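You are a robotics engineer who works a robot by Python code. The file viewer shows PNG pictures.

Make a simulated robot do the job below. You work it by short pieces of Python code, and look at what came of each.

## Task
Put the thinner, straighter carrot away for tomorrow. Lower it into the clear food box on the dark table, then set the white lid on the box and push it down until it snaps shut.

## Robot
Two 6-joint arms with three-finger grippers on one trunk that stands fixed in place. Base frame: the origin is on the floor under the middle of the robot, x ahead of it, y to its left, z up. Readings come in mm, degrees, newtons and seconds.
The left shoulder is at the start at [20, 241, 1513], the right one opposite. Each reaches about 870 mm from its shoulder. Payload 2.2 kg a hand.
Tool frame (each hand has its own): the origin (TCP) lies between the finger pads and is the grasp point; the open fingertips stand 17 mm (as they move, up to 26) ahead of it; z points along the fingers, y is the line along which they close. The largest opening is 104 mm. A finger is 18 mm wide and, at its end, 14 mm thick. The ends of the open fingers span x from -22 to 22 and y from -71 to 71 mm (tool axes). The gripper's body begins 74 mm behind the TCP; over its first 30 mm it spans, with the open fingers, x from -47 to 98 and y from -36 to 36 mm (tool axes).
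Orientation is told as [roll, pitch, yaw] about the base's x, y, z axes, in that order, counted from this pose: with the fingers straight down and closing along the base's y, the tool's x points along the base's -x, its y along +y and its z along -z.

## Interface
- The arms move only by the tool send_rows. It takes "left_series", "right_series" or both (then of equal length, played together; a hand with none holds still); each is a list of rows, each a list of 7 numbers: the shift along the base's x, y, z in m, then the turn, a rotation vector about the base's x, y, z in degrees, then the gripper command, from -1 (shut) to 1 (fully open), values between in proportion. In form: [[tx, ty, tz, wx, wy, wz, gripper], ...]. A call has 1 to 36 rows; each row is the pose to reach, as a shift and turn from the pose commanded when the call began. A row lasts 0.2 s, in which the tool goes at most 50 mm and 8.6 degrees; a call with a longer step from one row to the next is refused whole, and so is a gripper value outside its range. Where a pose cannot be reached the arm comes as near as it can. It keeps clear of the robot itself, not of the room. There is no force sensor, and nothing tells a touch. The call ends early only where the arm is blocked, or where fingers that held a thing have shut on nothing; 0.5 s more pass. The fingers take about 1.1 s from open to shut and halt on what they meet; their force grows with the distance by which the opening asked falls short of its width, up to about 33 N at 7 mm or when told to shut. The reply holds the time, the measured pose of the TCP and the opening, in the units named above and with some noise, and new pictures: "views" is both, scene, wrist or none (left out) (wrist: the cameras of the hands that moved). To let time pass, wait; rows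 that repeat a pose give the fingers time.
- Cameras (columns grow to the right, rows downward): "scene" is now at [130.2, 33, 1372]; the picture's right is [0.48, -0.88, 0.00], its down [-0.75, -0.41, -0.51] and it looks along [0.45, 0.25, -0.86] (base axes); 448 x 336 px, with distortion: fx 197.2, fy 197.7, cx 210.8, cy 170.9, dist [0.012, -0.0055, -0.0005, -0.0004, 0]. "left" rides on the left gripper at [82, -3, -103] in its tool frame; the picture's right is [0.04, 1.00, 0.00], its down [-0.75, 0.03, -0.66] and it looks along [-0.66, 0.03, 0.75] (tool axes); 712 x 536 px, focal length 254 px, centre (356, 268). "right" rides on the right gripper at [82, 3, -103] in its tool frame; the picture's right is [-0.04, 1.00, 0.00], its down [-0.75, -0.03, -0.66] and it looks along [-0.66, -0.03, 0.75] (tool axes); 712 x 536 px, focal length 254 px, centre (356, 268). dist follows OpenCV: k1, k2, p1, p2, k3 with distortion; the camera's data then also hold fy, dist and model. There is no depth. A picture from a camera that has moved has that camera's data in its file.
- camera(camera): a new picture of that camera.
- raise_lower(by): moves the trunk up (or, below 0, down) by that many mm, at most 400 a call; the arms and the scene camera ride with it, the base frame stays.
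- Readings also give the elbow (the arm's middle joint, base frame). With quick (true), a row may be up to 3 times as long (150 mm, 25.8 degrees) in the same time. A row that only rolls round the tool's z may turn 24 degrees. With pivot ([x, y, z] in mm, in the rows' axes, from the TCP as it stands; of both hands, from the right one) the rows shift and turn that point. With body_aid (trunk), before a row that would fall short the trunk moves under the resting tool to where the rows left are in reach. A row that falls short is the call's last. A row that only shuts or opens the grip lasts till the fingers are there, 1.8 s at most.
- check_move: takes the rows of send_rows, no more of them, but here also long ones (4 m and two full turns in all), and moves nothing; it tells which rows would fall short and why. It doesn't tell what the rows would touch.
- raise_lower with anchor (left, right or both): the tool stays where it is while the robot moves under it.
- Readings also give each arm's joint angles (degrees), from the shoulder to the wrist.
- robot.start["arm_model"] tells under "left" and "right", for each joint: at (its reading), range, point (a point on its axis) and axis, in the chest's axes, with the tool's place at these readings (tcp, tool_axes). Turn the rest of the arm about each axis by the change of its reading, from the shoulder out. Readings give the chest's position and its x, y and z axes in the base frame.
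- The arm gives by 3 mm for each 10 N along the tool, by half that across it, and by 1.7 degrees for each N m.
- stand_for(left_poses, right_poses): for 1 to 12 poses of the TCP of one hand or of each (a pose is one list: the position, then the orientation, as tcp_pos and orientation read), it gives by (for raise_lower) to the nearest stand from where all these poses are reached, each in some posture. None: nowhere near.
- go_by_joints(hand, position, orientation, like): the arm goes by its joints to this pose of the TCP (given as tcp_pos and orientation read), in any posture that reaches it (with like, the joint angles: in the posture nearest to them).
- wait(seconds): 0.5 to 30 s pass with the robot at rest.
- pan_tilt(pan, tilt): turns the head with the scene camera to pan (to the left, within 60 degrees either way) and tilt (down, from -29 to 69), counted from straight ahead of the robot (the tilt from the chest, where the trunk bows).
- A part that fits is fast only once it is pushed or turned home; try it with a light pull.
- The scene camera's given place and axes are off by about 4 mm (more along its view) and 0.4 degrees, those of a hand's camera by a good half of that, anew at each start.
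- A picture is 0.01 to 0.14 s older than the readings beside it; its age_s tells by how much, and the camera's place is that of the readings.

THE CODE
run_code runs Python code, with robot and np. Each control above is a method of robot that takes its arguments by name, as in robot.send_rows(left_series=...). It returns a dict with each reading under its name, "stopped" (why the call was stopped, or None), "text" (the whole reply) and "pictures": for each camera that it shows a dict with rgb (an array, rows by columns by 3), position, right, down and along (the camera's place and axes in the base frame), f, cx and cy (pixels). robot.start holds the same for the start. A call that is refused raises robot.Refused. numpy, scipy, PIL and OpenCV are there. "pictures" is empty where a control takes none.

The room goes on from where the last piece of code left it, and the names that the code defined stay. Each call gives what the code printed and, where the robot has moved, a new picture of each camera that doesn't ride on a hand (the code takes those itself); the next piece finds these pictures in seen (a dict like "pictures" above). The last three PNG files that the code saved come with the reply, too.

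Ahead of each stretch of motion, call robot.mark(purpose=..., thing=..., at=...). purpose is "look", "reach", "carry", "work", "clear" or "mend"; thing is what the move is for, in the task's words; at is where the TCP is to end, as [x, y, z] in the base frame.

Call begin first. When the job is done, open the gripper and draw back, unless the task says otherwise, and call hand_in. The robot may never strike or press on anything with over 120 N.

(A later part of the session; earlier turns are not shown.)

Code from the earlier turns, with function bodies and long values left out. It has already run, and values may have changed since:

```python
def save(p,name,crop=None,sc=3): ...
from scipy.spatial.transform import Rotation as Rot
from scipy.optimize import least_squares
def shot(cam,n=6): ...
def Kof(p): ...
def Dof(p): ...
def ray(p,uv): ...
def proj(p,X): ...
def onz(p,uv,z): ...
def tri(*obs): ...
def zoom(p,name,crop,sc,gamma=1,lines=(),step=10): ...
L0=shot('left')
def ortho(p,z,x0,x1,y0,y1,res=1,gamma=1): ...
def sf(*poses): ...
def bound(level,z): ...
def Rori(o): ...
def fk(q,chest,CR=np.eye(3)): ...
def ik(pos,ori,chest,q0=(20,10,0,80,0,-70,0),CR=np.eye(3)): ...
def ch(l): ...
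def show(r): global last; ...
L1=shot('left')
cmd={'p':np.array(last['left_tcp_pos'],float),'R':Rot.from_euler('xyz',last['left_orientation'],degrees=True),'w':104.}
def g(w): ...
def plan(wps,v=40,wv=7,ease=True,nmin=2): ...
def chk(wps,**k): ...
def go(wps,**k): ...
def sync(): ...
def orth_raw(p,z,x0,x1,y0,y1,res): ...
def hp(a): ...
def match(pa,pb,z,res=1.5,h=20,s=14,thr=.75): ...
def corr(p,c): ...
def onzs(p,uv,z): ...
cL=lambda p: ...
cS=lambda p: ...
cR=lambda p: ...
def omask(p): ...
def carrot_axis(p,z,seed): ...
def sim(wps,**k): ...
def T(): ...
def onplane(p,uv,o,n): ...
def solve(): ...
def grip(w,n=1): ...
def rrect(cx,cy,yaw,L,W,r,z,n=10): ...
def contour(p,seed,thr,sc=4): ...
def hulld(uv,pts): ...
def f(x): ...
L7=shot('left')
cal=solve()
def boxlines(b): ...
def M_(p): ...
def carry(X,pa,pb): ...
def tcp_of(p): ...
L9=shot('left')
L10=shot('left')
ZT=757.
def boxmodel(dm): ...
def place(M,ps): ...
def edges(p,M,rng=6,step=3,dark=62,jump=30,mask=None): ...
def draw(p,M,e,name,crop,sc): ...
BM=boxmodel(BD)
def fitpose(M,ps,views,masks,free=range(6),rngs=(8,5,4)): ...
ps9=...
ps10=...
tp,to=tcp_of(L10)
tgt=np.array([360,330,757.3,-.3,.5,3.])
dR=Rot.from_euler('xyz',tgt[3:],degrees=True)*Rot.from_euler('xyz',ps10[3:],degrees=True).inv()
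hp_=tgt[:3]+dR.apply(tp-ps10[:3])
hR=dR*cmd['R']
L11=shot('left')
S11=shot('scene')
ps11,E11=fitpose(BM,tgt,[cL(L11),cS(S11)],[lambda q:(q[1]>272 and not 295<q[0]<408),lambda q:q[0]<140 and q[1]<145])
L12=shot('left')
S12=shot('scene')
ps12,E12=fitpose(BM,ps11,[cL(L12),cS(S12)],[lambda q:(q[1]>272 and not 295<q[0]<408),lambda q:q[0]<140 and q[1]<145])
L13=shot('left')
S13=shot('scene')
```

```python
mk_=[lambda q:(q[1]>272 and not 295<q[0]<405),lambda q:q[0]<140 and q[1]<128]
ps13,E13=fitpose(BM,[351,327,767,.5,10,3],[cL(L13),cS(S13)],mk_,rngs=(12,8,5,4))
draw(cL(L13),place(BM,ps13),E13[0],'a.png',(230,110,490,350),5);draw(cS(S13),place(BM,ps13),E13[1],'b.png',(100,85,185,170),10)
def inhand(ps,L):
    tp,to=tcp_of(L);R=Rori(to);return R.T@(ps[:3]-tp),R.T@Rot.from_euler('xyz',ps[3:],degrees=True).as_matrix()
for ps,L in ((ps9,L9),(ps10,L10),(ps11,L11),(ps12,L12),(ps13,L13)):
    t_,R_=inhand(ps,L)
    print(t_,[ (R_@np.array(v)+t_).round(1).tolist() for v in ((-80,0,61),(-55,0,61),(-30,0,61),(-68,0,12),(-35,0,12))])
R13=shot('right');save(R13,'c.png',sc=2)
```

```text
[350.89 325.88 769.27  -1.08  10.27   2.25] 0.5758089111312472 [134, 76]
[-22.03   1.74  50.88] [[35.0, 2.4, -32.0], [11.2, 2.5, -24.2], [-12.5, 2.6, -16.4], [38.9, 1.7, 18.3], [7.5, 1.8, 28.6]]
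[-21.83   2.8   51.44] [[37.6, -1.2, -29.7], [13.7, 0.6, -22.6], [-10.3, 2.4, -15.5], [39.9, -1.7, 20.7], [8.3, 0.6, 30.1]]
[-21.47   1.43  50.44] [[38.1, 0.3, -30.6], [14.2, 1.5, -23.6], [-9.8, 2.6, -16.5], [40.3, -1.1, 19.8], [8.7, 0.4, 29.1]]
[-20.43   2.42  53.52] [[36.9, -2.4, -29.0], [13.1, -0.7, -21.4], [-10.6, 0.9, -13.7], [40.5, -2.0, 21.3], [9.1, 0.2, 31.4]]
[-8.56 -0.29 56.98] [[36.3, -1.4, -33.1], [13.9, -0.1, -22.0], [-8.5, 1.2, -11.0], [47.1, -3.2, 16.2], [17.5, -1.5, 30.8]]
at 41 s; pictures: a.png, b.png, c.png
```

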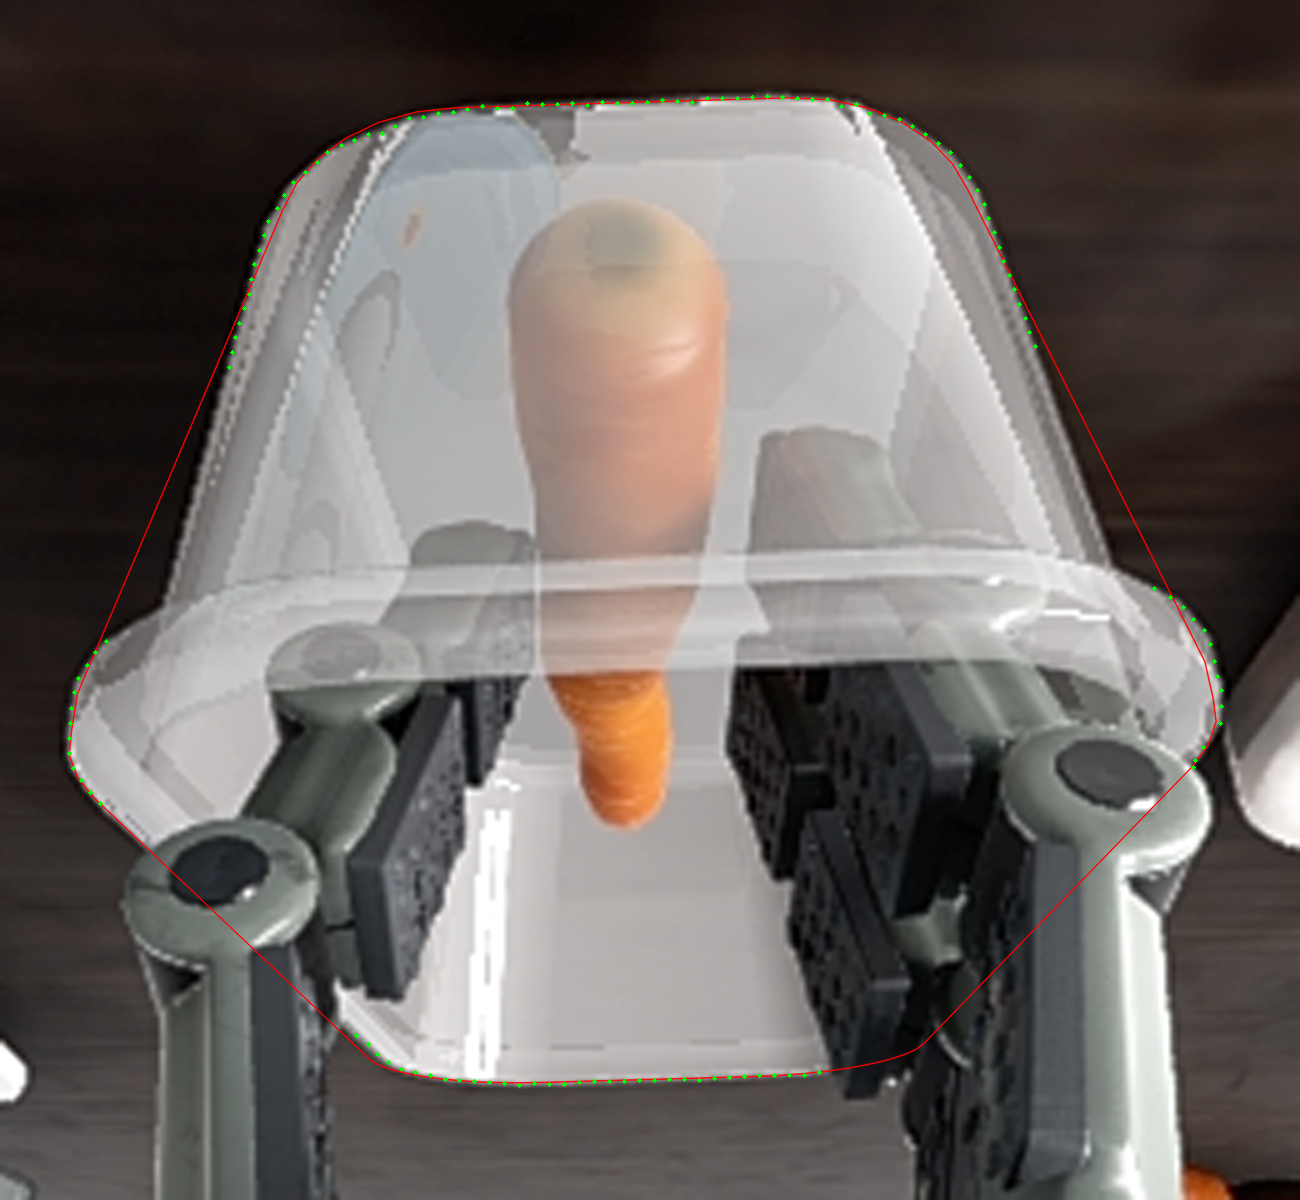

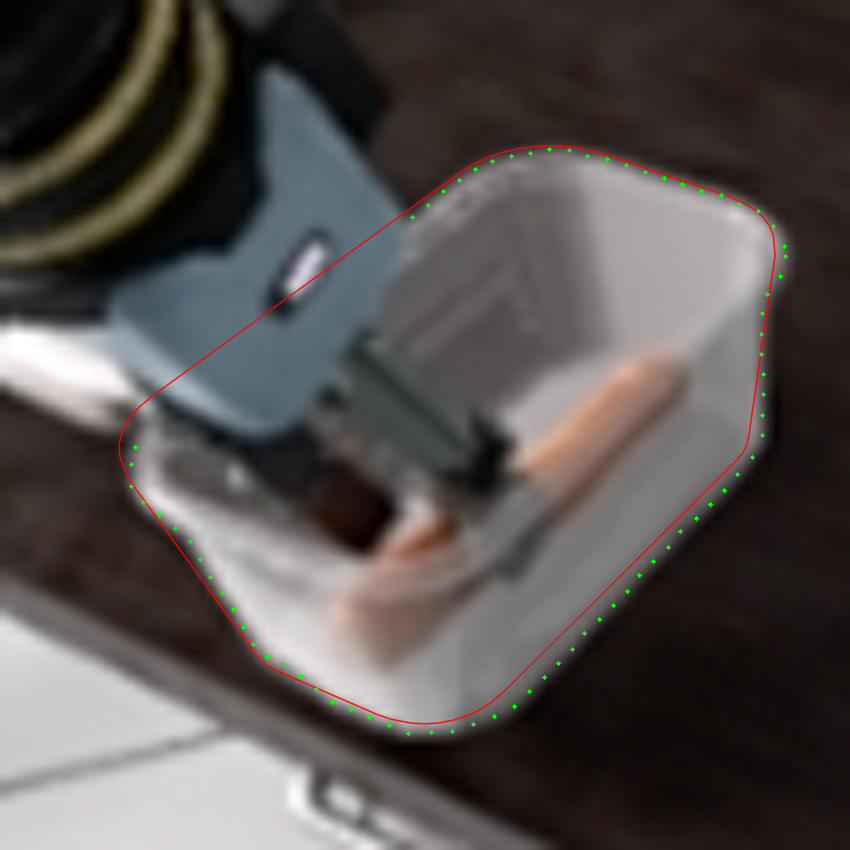

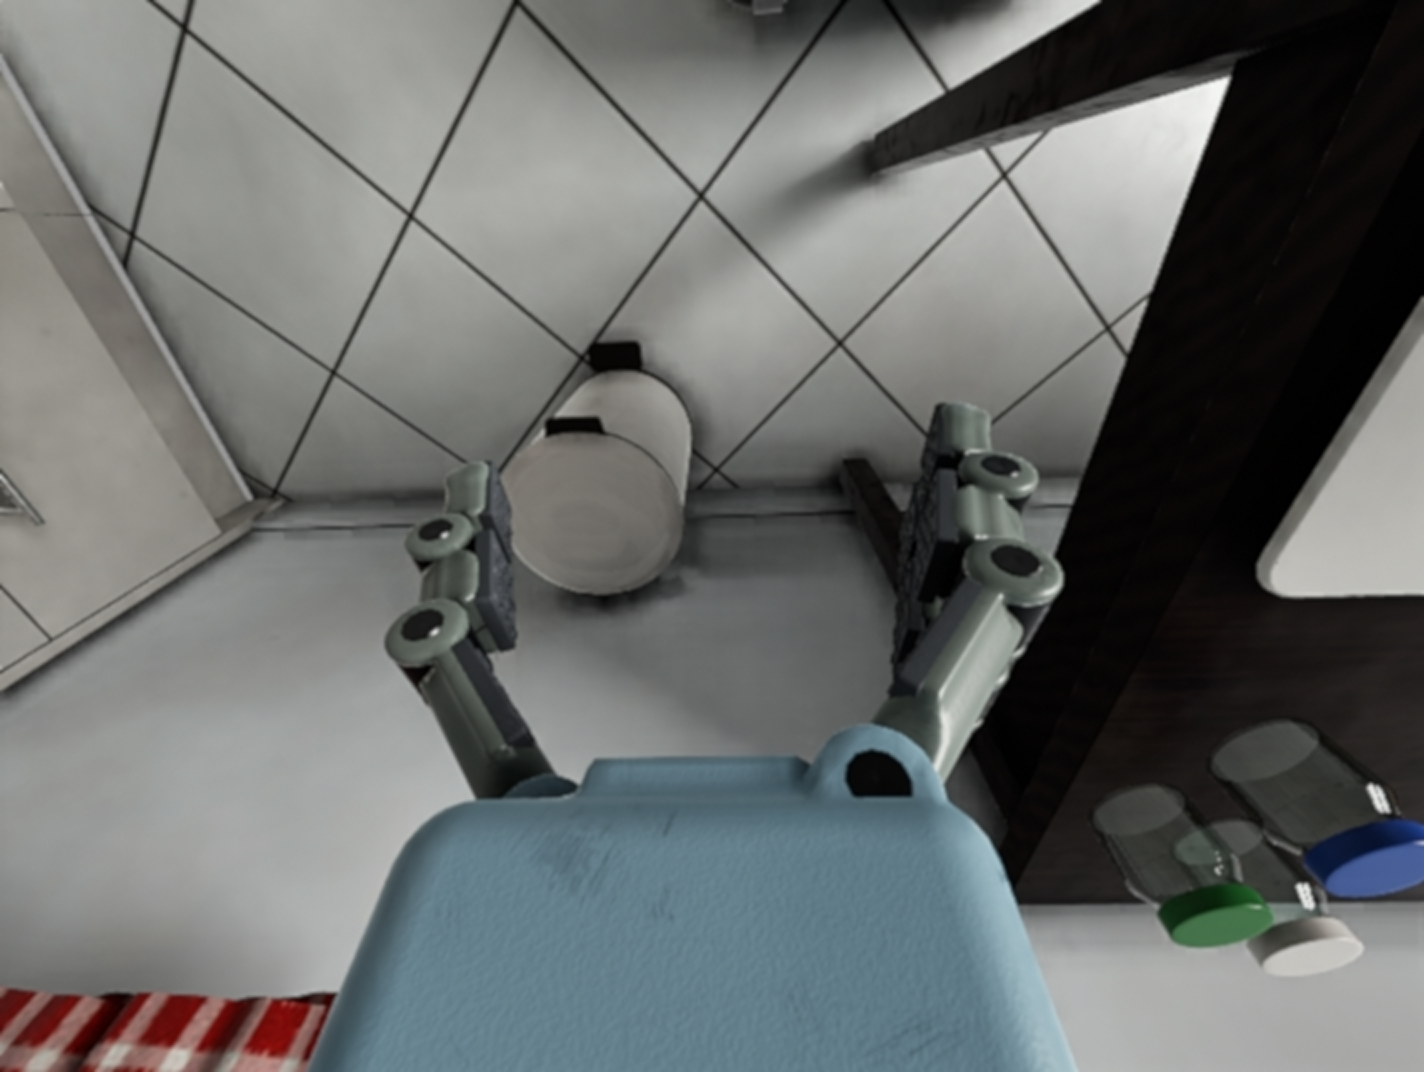

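```python
tp,to=tcp_of(L13);cmd['p']=tp.copy();cmd['R']=Rot.from_euler('xyz',to,degrees=True)
tgt=np.array([356,326.5,756.8,-.8,.3,2.3])
dR=Rot.from_euler('xyz',tgt[3:],degrees=True)*Rot.from_euler('xyz',ps13[3:],degrees=True).inv()
hp_=tgt[:3]+dR.apply(tp-ps13[:3]);hR=dR*cmd['R'];print(hp_,hR.as_euler('xyz',degrees=True))
robot.mark(purpose='mend',thing='clear food box',at=hp_.tolist())
go([(hp_,hR,27)],v=10,wv=3.5)
grip(17)
L14=shot('left',3);S14=shot('scene',3);print(tcp_of(L14))
zoom(L14,'a.png',(230,110,490,350),4,.8,step=20);draw(cS(S14),place(BM,tgt),np.zeros((0,2)),'b.png',(100,85,185,170),8)
```

```text
[323.45 325.49 804.34] [  2.28 -25.82  -1.7 ]
{'stopped': None, 't': 42.1, 'left_tcp_pos': [324.1, 324.0, 804.6], 'left_orientation': [2.6, -26.3, -1.8], 'left_grip_width': 25.3, 'left_joint angles': [-24.4, 21.0, 0.0, 118.6, 12.4, -66.1, 9.9], 'left_elbow': [-83.2, 363.7, 1016.3], 'right_tcp_pos': [484.7, -240.0, 840.8], 'chest position': [4.7, -0.1, 1317.5], 'chest axes': [[0.9998, -0.0001, -0.0177], [0.0001, 1.0, 0.0], [0.0177, 0.0, 0.9998]], 'trunk travel left (down, up)': [-510.0, 232.0]}
{'stopped': None, 't': 43.0, 'left_tcp_pos': [324.3, 324.1, 804.5], 'left_orientation': [2.3, -26.4, -1.8], 'left_grip_width': 19.4, 'left_joint angles': [-24.5, 21.3, 0.0, 118.6, 12.8, -65.7, 10.0], 'left_elbow': [-86.1, 363.4, 1017.4], 'right_tcp_pos': [484.7, -239.8, 840.7], 'chest position': [4.7, -0.1, 1317.5], 'chest axes': [[0.9998, 0.0, -0.0177], [0.0, 1.0, 0.0001], [0.0177, -0.0001, 0.9998]], 'trunk travel left (down, up)': [-510.0, 232.0]}
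(array([324.18, 325.66, 804.14]), array([  2.01, -26.32,  -1.76]))
at 43 s; pictures: scene, a.png, b.png
```

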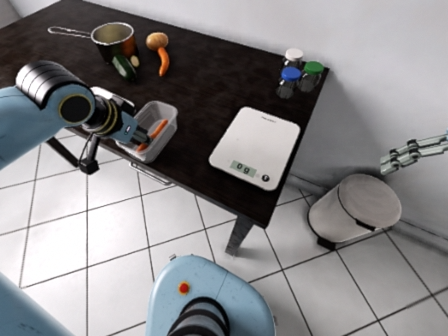

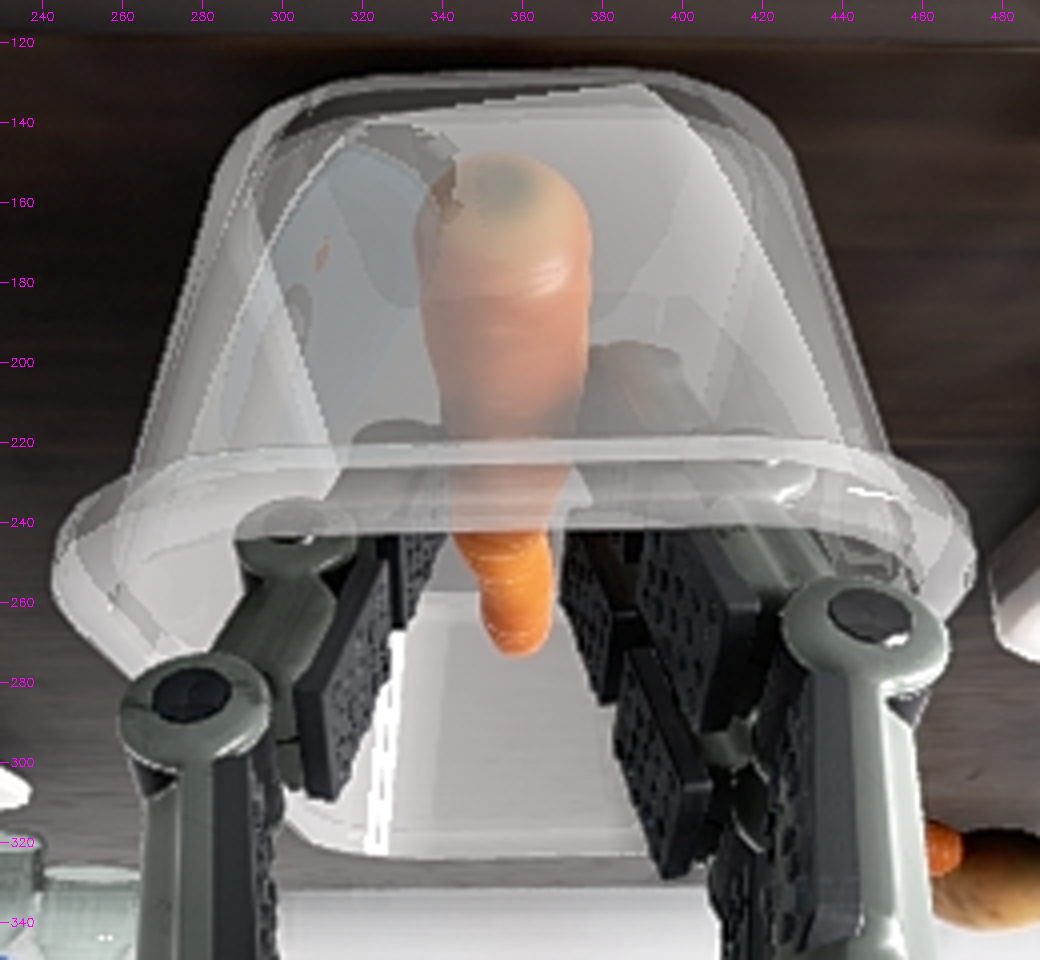

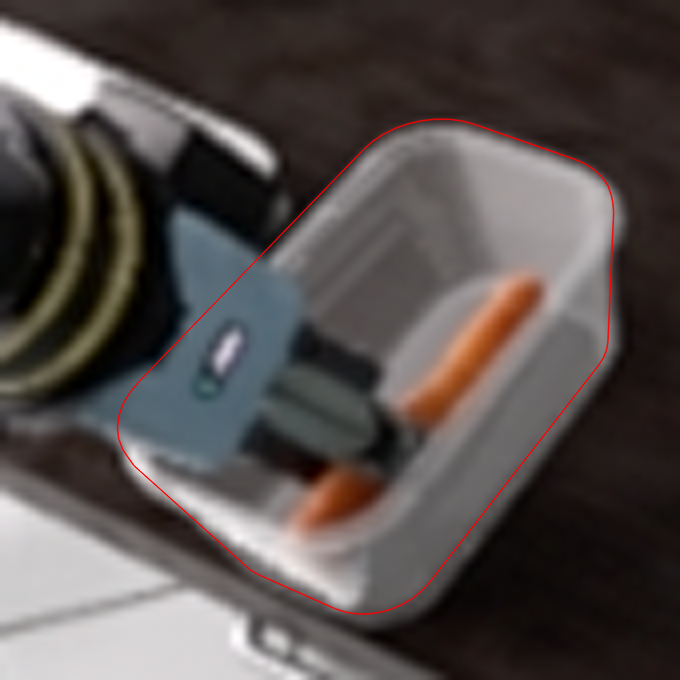

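```python
robot.mark(purpose='mend',thing='clear food box',at=[326,325,822])
go([(cmd['p']+[2,0,18],cmd['R'],17)],v=9)
L15=shot('left',3);S15=shot('scene',3);print(tcp_of(L15))
draw(cL(L15),place(BM,tgt),np.zeros((0,2)),'a.png',(230,80,490,350),4);draw(cS(S15),place(BM,tgt),np.zeros((0,2)),'b.png',(100,85,185,170),8)
```

```text
{'stopped': 'stopped in row 5 (left hand): the held thing left the tool; the commanded pose is now the measured one', 't': 44.3, 'left_tcp_pos': [323.8, 327.1, 821.1], 'left_orientation': [2.1, -26.3, -1.7], 'left_grip_width': 16.3, 'left_joint angles': [-24.4, 23.1, 0.0, 121.3, 13.7, -68.2, 11.7], 'left_elbow': [-82.9, 376.2, 1019.8], 'right_tcp_pos': [484.8, -239.8, 840.7], 'chest position': [4.8, 0.1, 1317.5], 'chest axes': [[0.9998, 0.0, -0.0177], [0.0, 1.0, -0.0001], [0.0177, 0.0001, 0.9998]], 'trunk travel left (down, up)': [-509.0, 232.0]}
t: 44.3
left_tcp_pos: [323.8, 327.1, 821.1]
left_orientation: [2.1, -26.3, -1.7]
left_grip_width: 16.3
left_joint angles: [-24.4, 23.1, 0.0, 121.3, 13.7, -68.2, 11.7]
left_elbow: [-82.9, 376.2, 1019.8]
right_tcp_pos: [484.8, -239.8, 840.7]
right_orientation: [0.0, 9.7, 0.0]
right_grip_width: 104.0
right_joint angles: [27.2, 0.0, 0.0, 74.2, 0.0, -110.2, 0.1]
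right_elbow: [202.2, -243.3, 1022.5]
left joints allow a turn about the tool's z of: [180.0, -160.0]
trunk travel left (down, up): [-509.0, 232.0]
chest position: [4.8, 0.1, 1317.5]
chest axes: [[0.9998, 0.0, -0.0177], [0.0, 1.0, -0.0001], [0.0177, 0.0001, 0.9998]]
head pan, tilt: [28.7, 59.3]
stopped in row 5 (left hand): the held thing left the tool; the commanded pose is now the measured one
(array([326.18, 325.62, 821.92]), array([  2.09, -26.31,  -1.66]))
at 44 s; pictures: scene, a.png, b.png
```

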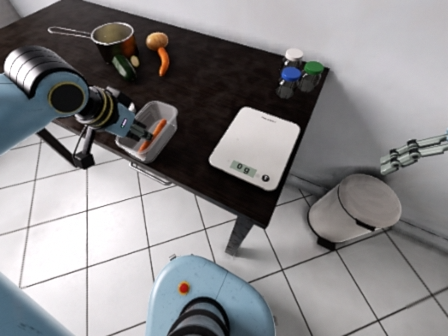

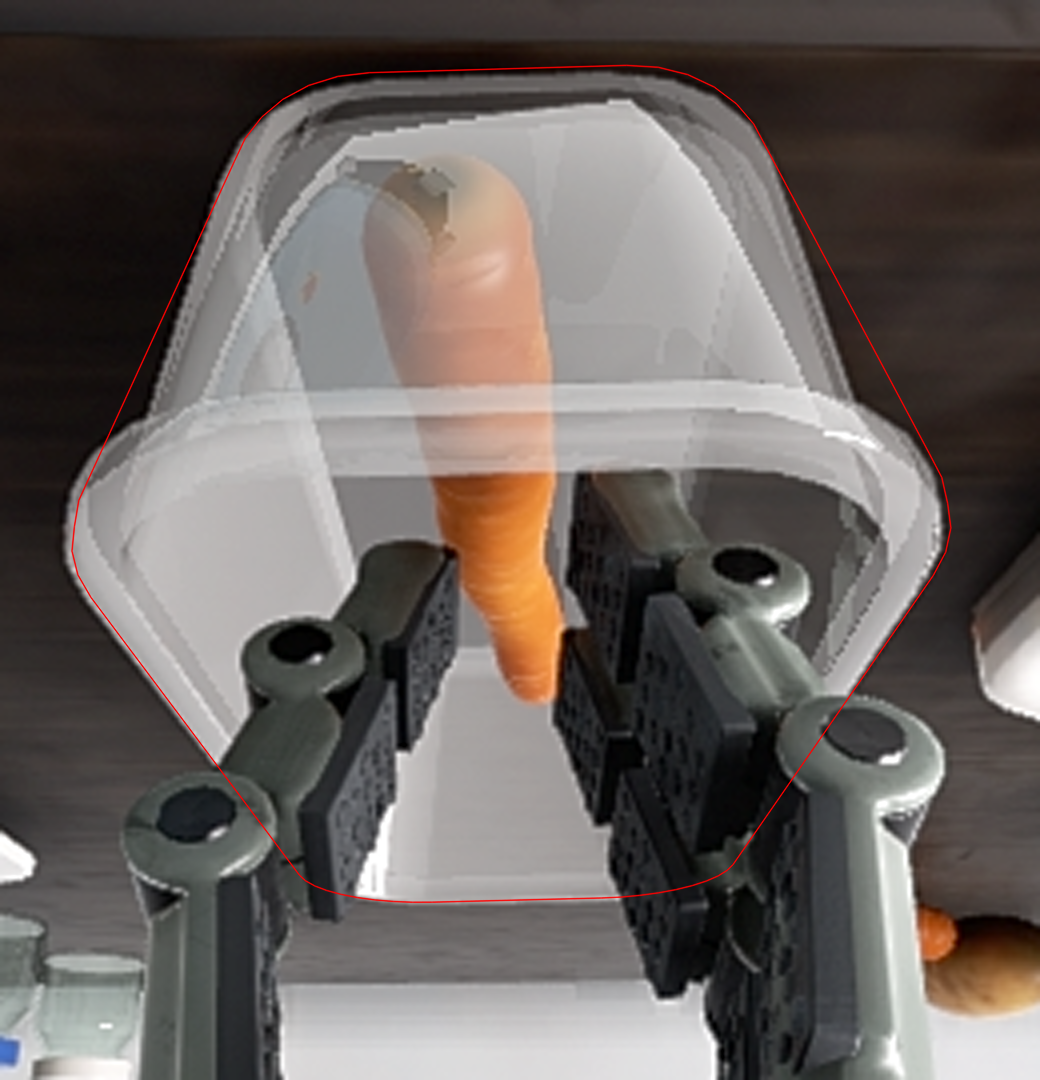

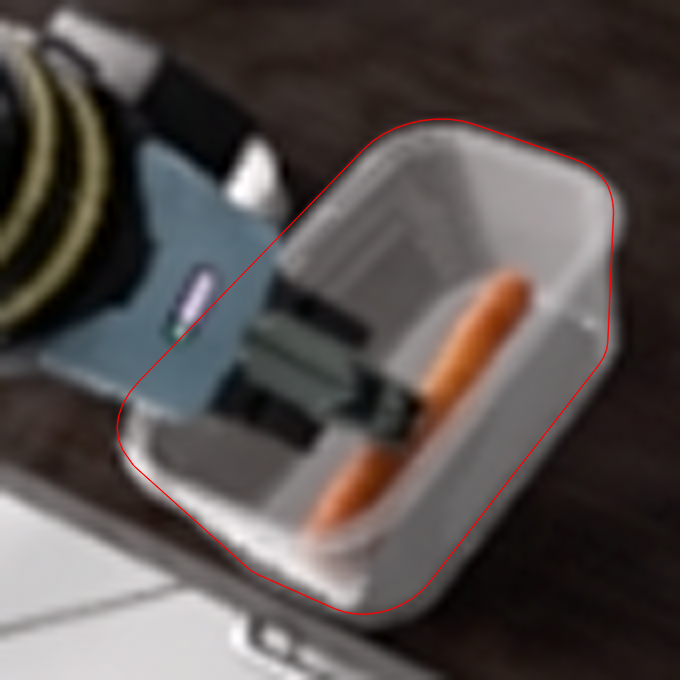

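```python
tp,to=tcp_of(L15);cmd['p']=tp.copy();cmd['R']=Rot.from_euler('xyz',to,degrees=True)
robot.mark(purpose='clear',thing='clear food box',at=[356,330,878])
go([((334,326,852),(1,-17,0),17),((356,330,878),(0,0,3),17)],v=25,wv=6.5)
L16=shot('left');S16=shot('scene');print(tcp_of(L16))
ps16,E16=fitpose(BM,[358,326,ZT,0,0,2.3],[cL(L16)],[lambda q:(q[1]>192 and not 342<q[0]<366)],free=[0,1,2,5],rngs=(8,5,4))
draw(cL(L16),place(BM,ps16),E16[0],'a.png',(230,40,490,350),4);save(L16,'b.png',sc=2)
```

```text
{'stopped': None, 't': 46.3, 'left_tcp_pos': [353.8, 330.4, 876.5], 'left_orientation': [-0.1, 0.0, 3.0], 'left_grip_width': 16.3, 'left_joint angles': [0.4, 21.8, 0.0, 114.1, 23.6, -111.7, 12.3], 'left_elbow': [50.0, 368.0, 994.7], 'right_tcp_pos': [484.8, -239.8, 840.7], 'chest position': [4.8, 0.1, 1317.5], 'chest axes': [[0.9998, 0.0, -0.0178], [0.0, 1.0, -0.0001], [0.0178, 0.0001, 0.9998]], 'trunk travel left (down, up)': [-509.0, 232.0]}
(array([355.1 , 330.02, 876.63]), array([-0.12, -0.07,  2.88]))
[354.06 326.48 756.     0.     0.     2.81] 0.12288153070616659 [98]
at 46 s; pictures: scene, a.png, b.png
```

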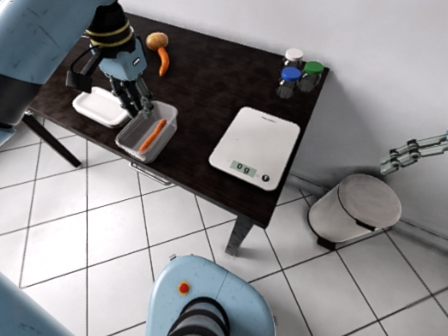

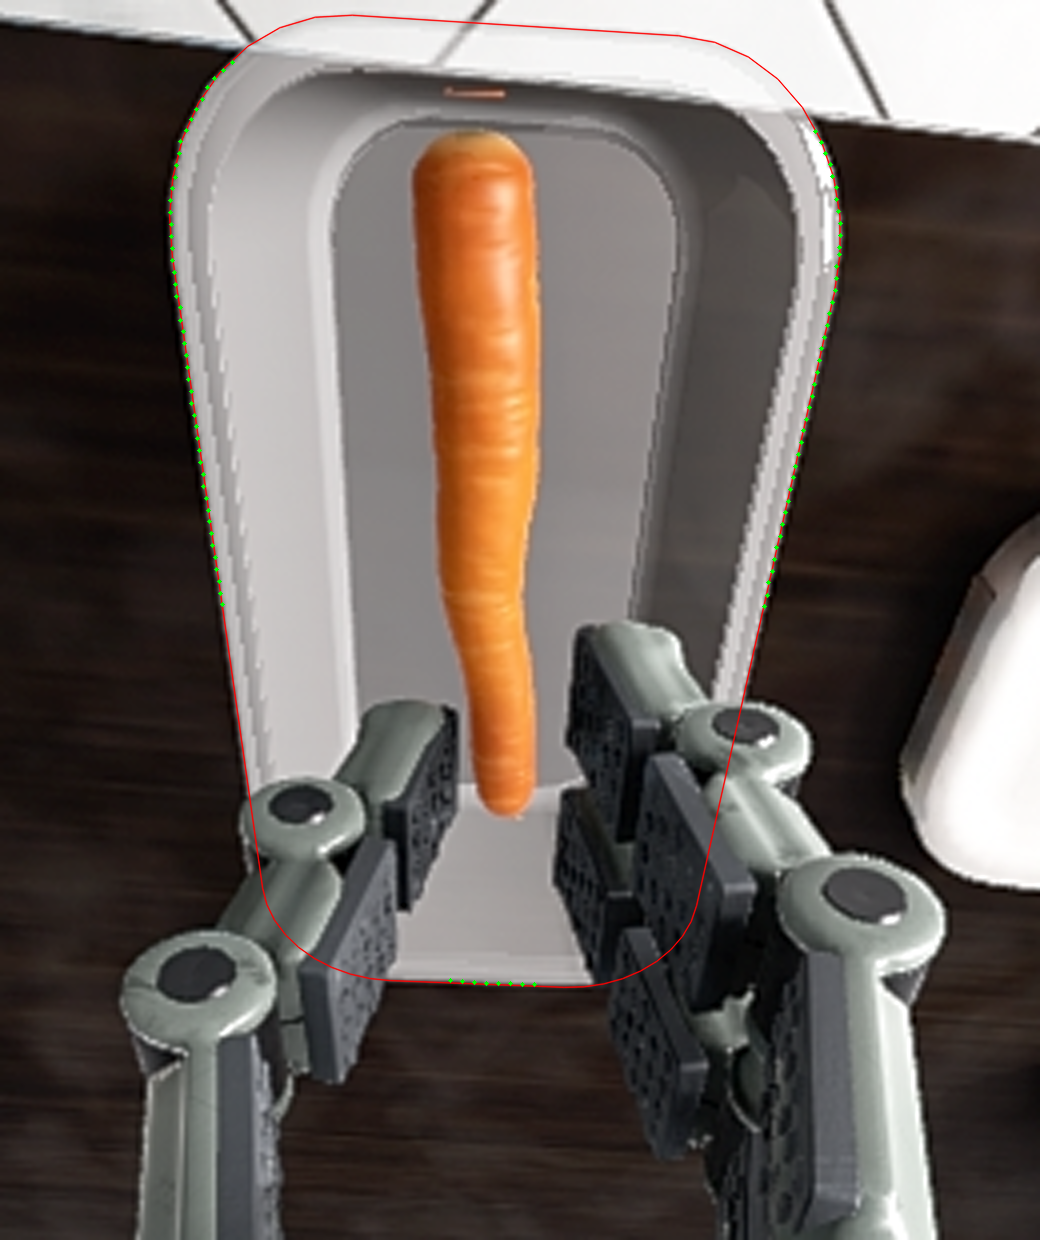

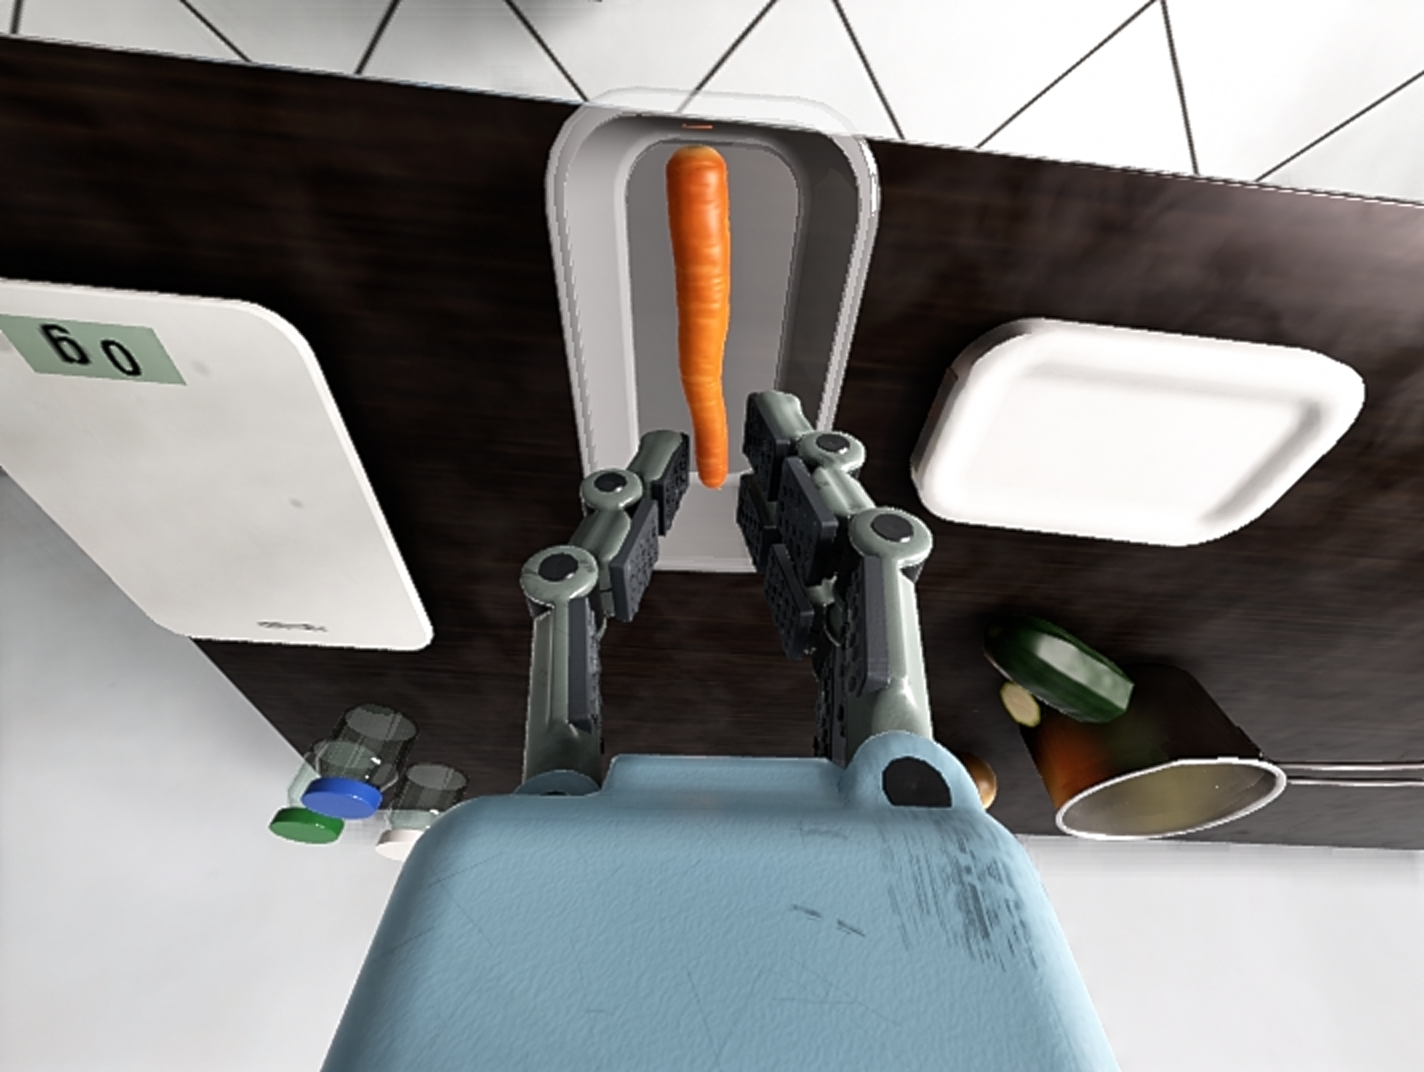

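```python
def resync(L):
    tp,to=tcp_of(L);cmd['p']=tp.copy();cmd['R']=Rot.from_euler('xyz',to,degrees=True)
resync(L16)
robot.mark(purpose='reach',thing='white lid',at=[381,521,780])
wps=[((374,465,868),(0,0,66),104),((381,521,818),(0,0,89.3),104)]
chk(wps,v=30,wv=7.8)
go(wps,v=30,wv=7.8)
L17=shot('left');S17=shot('scene');print(tcp_of(L17))
save(L17,'a.png',sc=2);save(S17,'b.png',(20,20,200,180),sc=6)
```

```text
14 every row is in reach
{'stopped': None, 't': 49.8, 'left_tcp_pos': [379.8, 521.4, 819.5], 'left_orientation': [0.1, 0.1, 89.4], 'left_grip_width': 104.2, 'left_joint angles': [3.8, 42.8, 0.0, 82.9, 42.9, -87.7, 84.6], 'left_elbow': [64.8, 474.7, 1068.5], 'right_tcp_pos': [484.9, -239.8, 840.6], 'chest position': [5.0, 0.1, 1317.5], 'chest axes': [[0.9998, 0.0, -0.0179], [0.0, 1.0, -0.0001], [0.0179, 0.0001, 0.9998]], 'trunk travel left (down, up)': [-509.0, 232.0]}
(array([380.71, 523.71, 820.08]), array([ 0.05,  0.11, 89.49]))
at 50 s; pictures: scene, a.png, b.png
```

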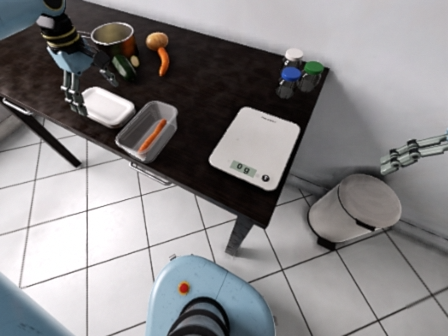

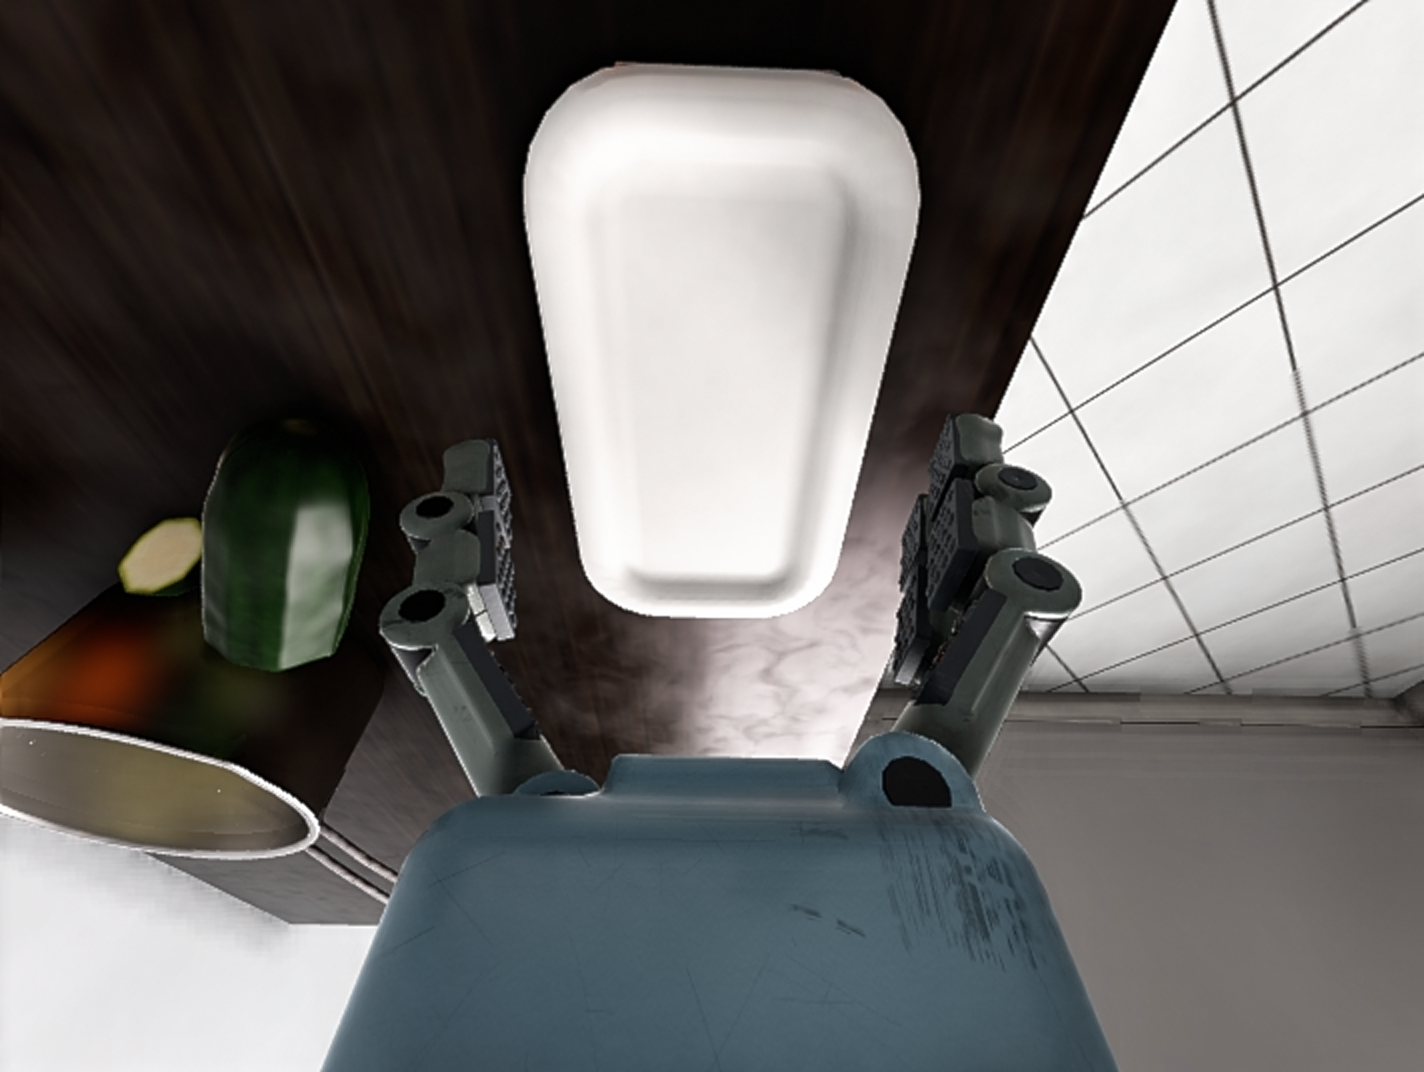

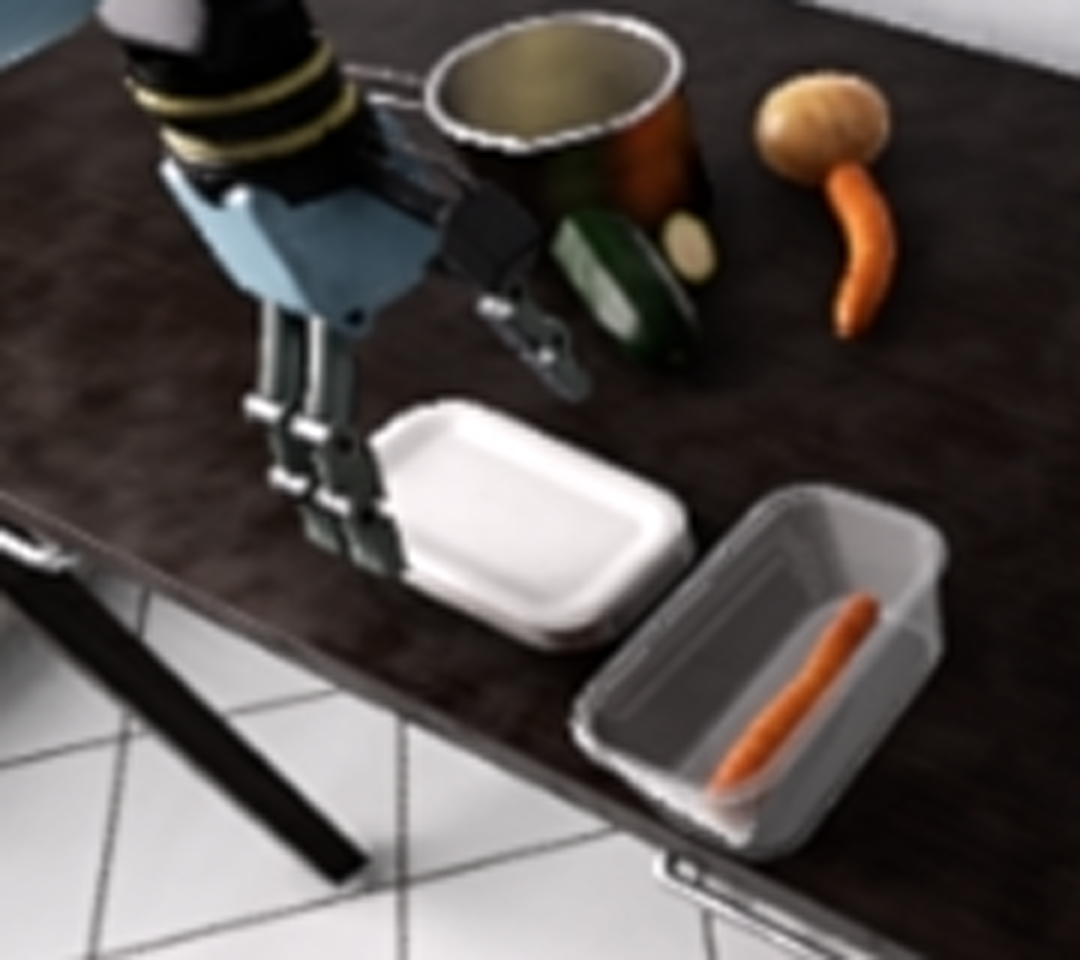

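```python
def lidmodel(dm):
    L,W,r,H=dm
    return np.vstack([rrect(0,0,0,L,W,r,0),rrect(0,0,0,L,W,r,H-3),rrect(0,0,0,L-1.8,W-1.8,r-.9,H-.9),rrect(0,0,0,L-6,W-6,r-3,H)])
x=np.r_[380.75,520.8,756.5,89.3,170,97.5,29,20,cal[1:7]]
raw=[L0,L1,L7,L16,L17];masks=[None,None,lambda q:q[0]<500 and q[1]<235,lambda q:q[0]<510 and q[1]<240,lambda q:q[1]<42]
wt=[.7,1,1,1,1.5]
mk=lambda x:place(lidmodel(x[4:8]),np.array([x[0],x[1],x[2],0,0,x[3]]))
for it in range(3):
    Es=[edges(corr(p,x[8:]),mk(x),rng=6 if it==0 else 4,mask=m,dark=175,jump=50) for p,m in zip(raw,masks)]
    def f(x):
        res=[w*hulld(proj(corr(p,x[8:]),mk(x)),e) for p,e,w in zip(raw,Es,wt)]
        return np.concatenate(res+[(x[8:]-cal[1:7])/np.array([.1,.1,.1,1,1,1])*.4]*8)
    r=least_squares(f,x,loss='soft_l1',f_scale=.5);x=r.x
print(x,np.median(abs(r.fun)),[len(e) for e in Es],cal[1:7])
xl=x.copy();LM=lidmodel(x[4:8])
draw(corr(L17,x[8:]),mk(x),Es[4],'a.png',(220,20,500,330),4);draw(corr(L16,x[8:]),mk(x),Es[3],'b.png',(440,140,700,290),5)
zoom(L17,'c.png',(180,190,550,360),4,.7,step=20)
```

```text
[378.69 523.21 765.6   89.19 171.7   96.35  30.38  19.44   0.23  -0.08
  -0.16   1.33   2.78  -0.25] 0.5624474421955483 [100, 150, 137, 151, 193] [-0.02 -0.03 -0.46 -1.39 -0.04  2.55]
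at 50 s; pictures: a.png, b.png, c.png
```

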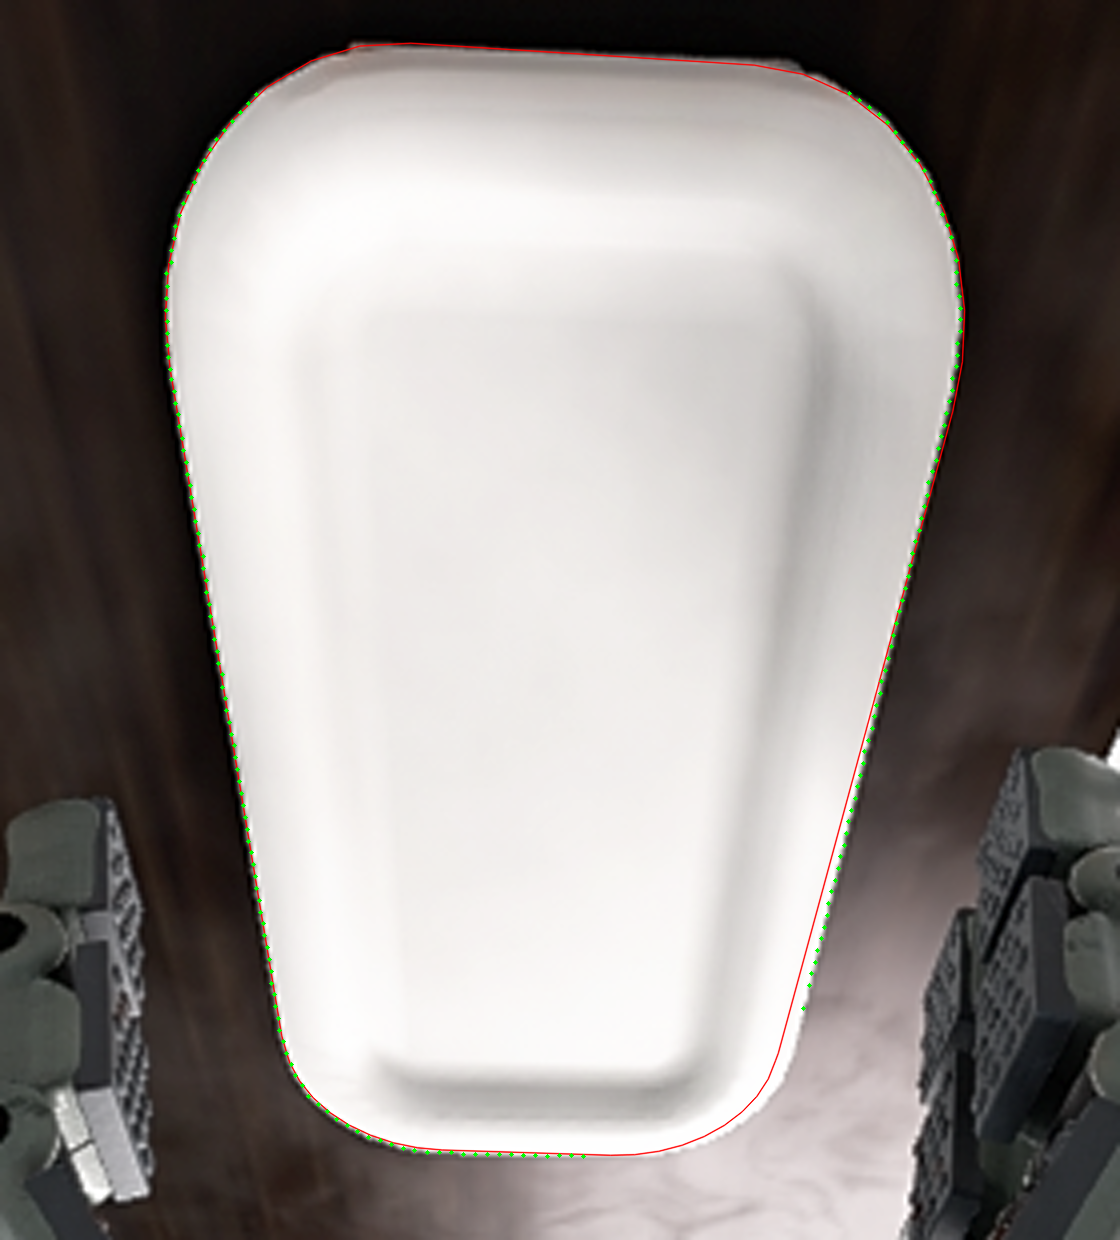

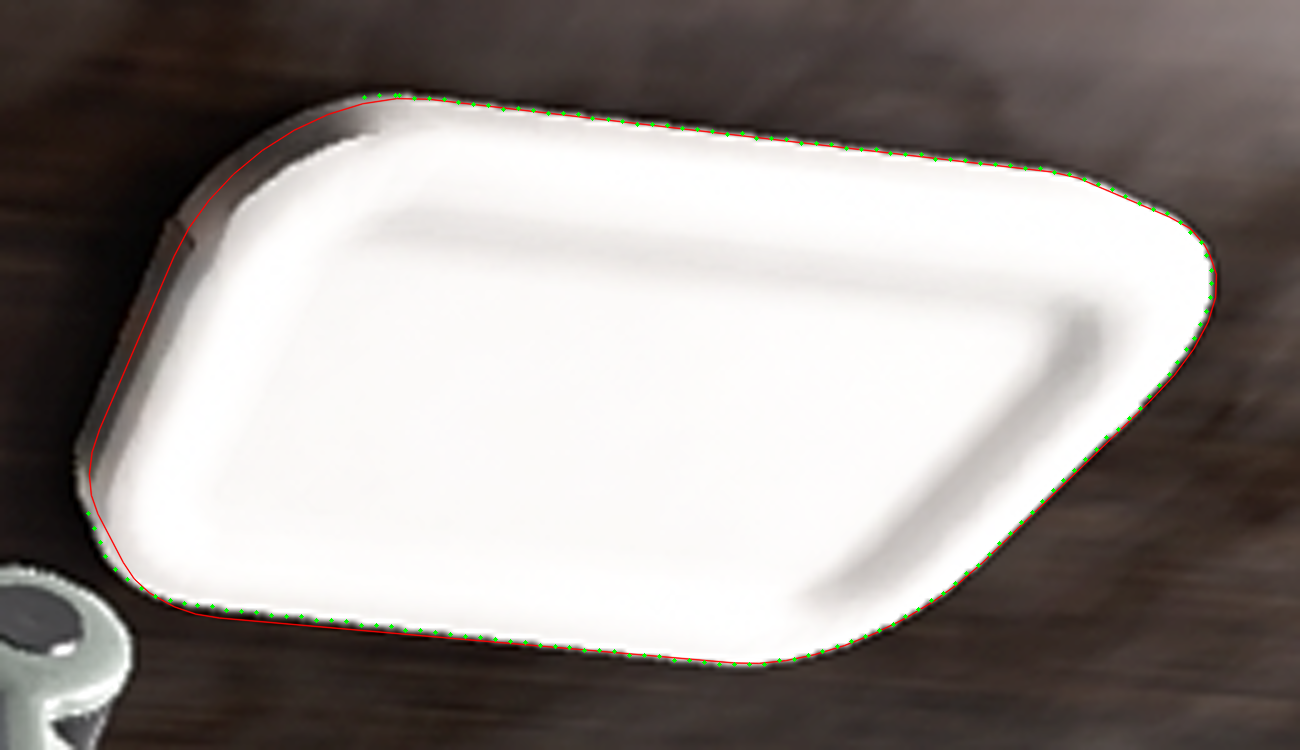

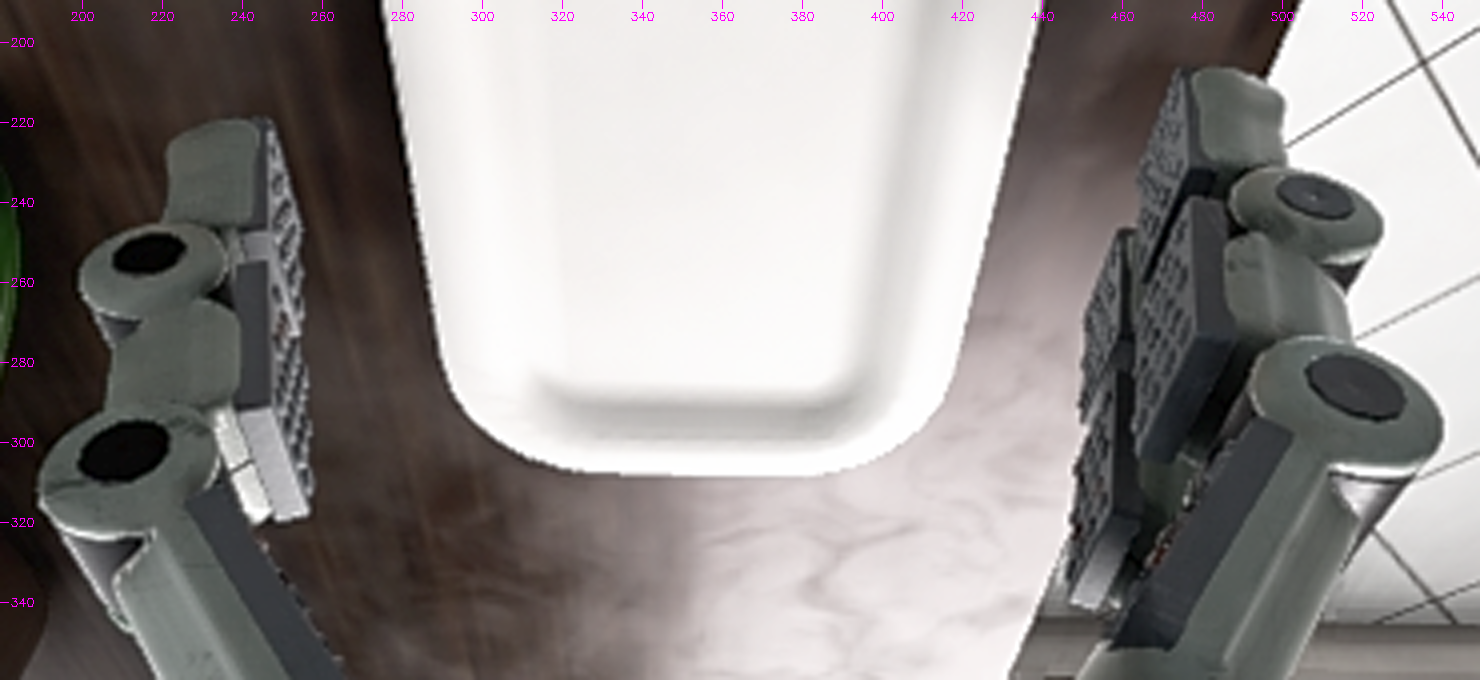

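```python
def lidmodel(dm):
    L,W,r,H,rr=dm
    return np.vstack([rrect(0,0,0,L,W,r,0)]+[rrect(0,0,0,L-2*rr*(1-np.cos(a)),W-2*rr*(1-np.cos(a)),r-rr*(1-np.cos(a)),H-rr+rr*np.sin(a)) for a in np.linspace(0,np.pi/2,5)])
raw=[L0,L1,L7,L16,L17,L9,L15];masks=[None,None,lambda q:q[0]<500 and q[1]<235,lambda q:q[0]<510 and q[1]<240,lambda q:q[1]<42,lambda q:q[0]<520 and q[1]<300,lambda q:q[0]<520 and q[1]<250]
wt=[.7,1,1,1,1.5,1,1];nv=len(raw)
x=np.r_[380,522,760,0,0,89.3,170,97.5,29,22,4,np.zeros(6*nv)]
mk=lambda x:place(lidmodel(x[6:11]),x[:6]);cam=lambda x,i:corr(raw[i],cal[1:7]+x[11+6*i:17+6*i])
for it in range(3):
    Es=[edges(cam(x,i),mk(x),rng=(10,6,4)[it],mask=masks[i],dark=215,jump=30) for i in range(nv)]
    def f(x):
        M=mk(x);res=[wt[i]*hulld(proj(cam(x,i),M),Es[i]) for i in range(nv)]
        return np.concatenate(res+[x[11:]/np.tile([.15,.15,.15,1,1,1],nv)*.3]*8)
    r=least_squares(f,x,loss='soft_l1',f_scale=.5,max_nfev=25);x=r.x
print(x[:11],np.median(abs(r.fun)),[len(e) for e in Es]);print(x[11:].reshape(-1,6))
xl=x.copy();LM=lidmodel(x[6:11])
draw(cam(x,4),mk(x),Es[4],'a.png',(220,20,500,330),4);draw(cam(x,5),mk(x),Es[5],'b.png',(440,200,712,350),5);draw(cam(x,6),mk(x),Es[6],'c.png',(440,150,712,300),5)
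tp,to=tcp_of(L17);Rt=Rori(to);c=cL(L17)
for uv,xx in (((474.3,207),22),((247,219),9)): print(Rt.T@(onplane(c,uv,tp+Rt[:,0]*xx,Rt[:,0])-tp))
print('lid by L17',carry(x[:3],cam(x,4),c))
```

```text
[381.03 520.87 762.06  -0.06  -3.21  90.32 170.82  98.52  30.62  15.63
   1.81] 0.128855105742133 [100, 149, 144, 151, 218, 146, 138]
[[-0.   -0.02 -0.   -0.12 -0.18  0.42]
 [-0.03  0.05  0.07  0.65  0.18 -0.16]
 [-0.04  0.05 -0.01  0.02  0.09 -0.63]
 [-0.12  0.05  0.03  0.57  1.24 -0.13]
 [ 0.06  0.06  0.03 -0.27 -2.15 -1.07]
 [ 0.03 -0.01 -0.04 -0.05 -0.12  0.24]
 [ 0.04  0.05 -0.01  0.59 -0.89 -0.5 ]]
[22.   59.51 18.76]
[  9.   -59.54  19.02]
lid by L17 [380.9  523.38 762.74]
at 50 s; pictures: a.png, b.png, c.png
```

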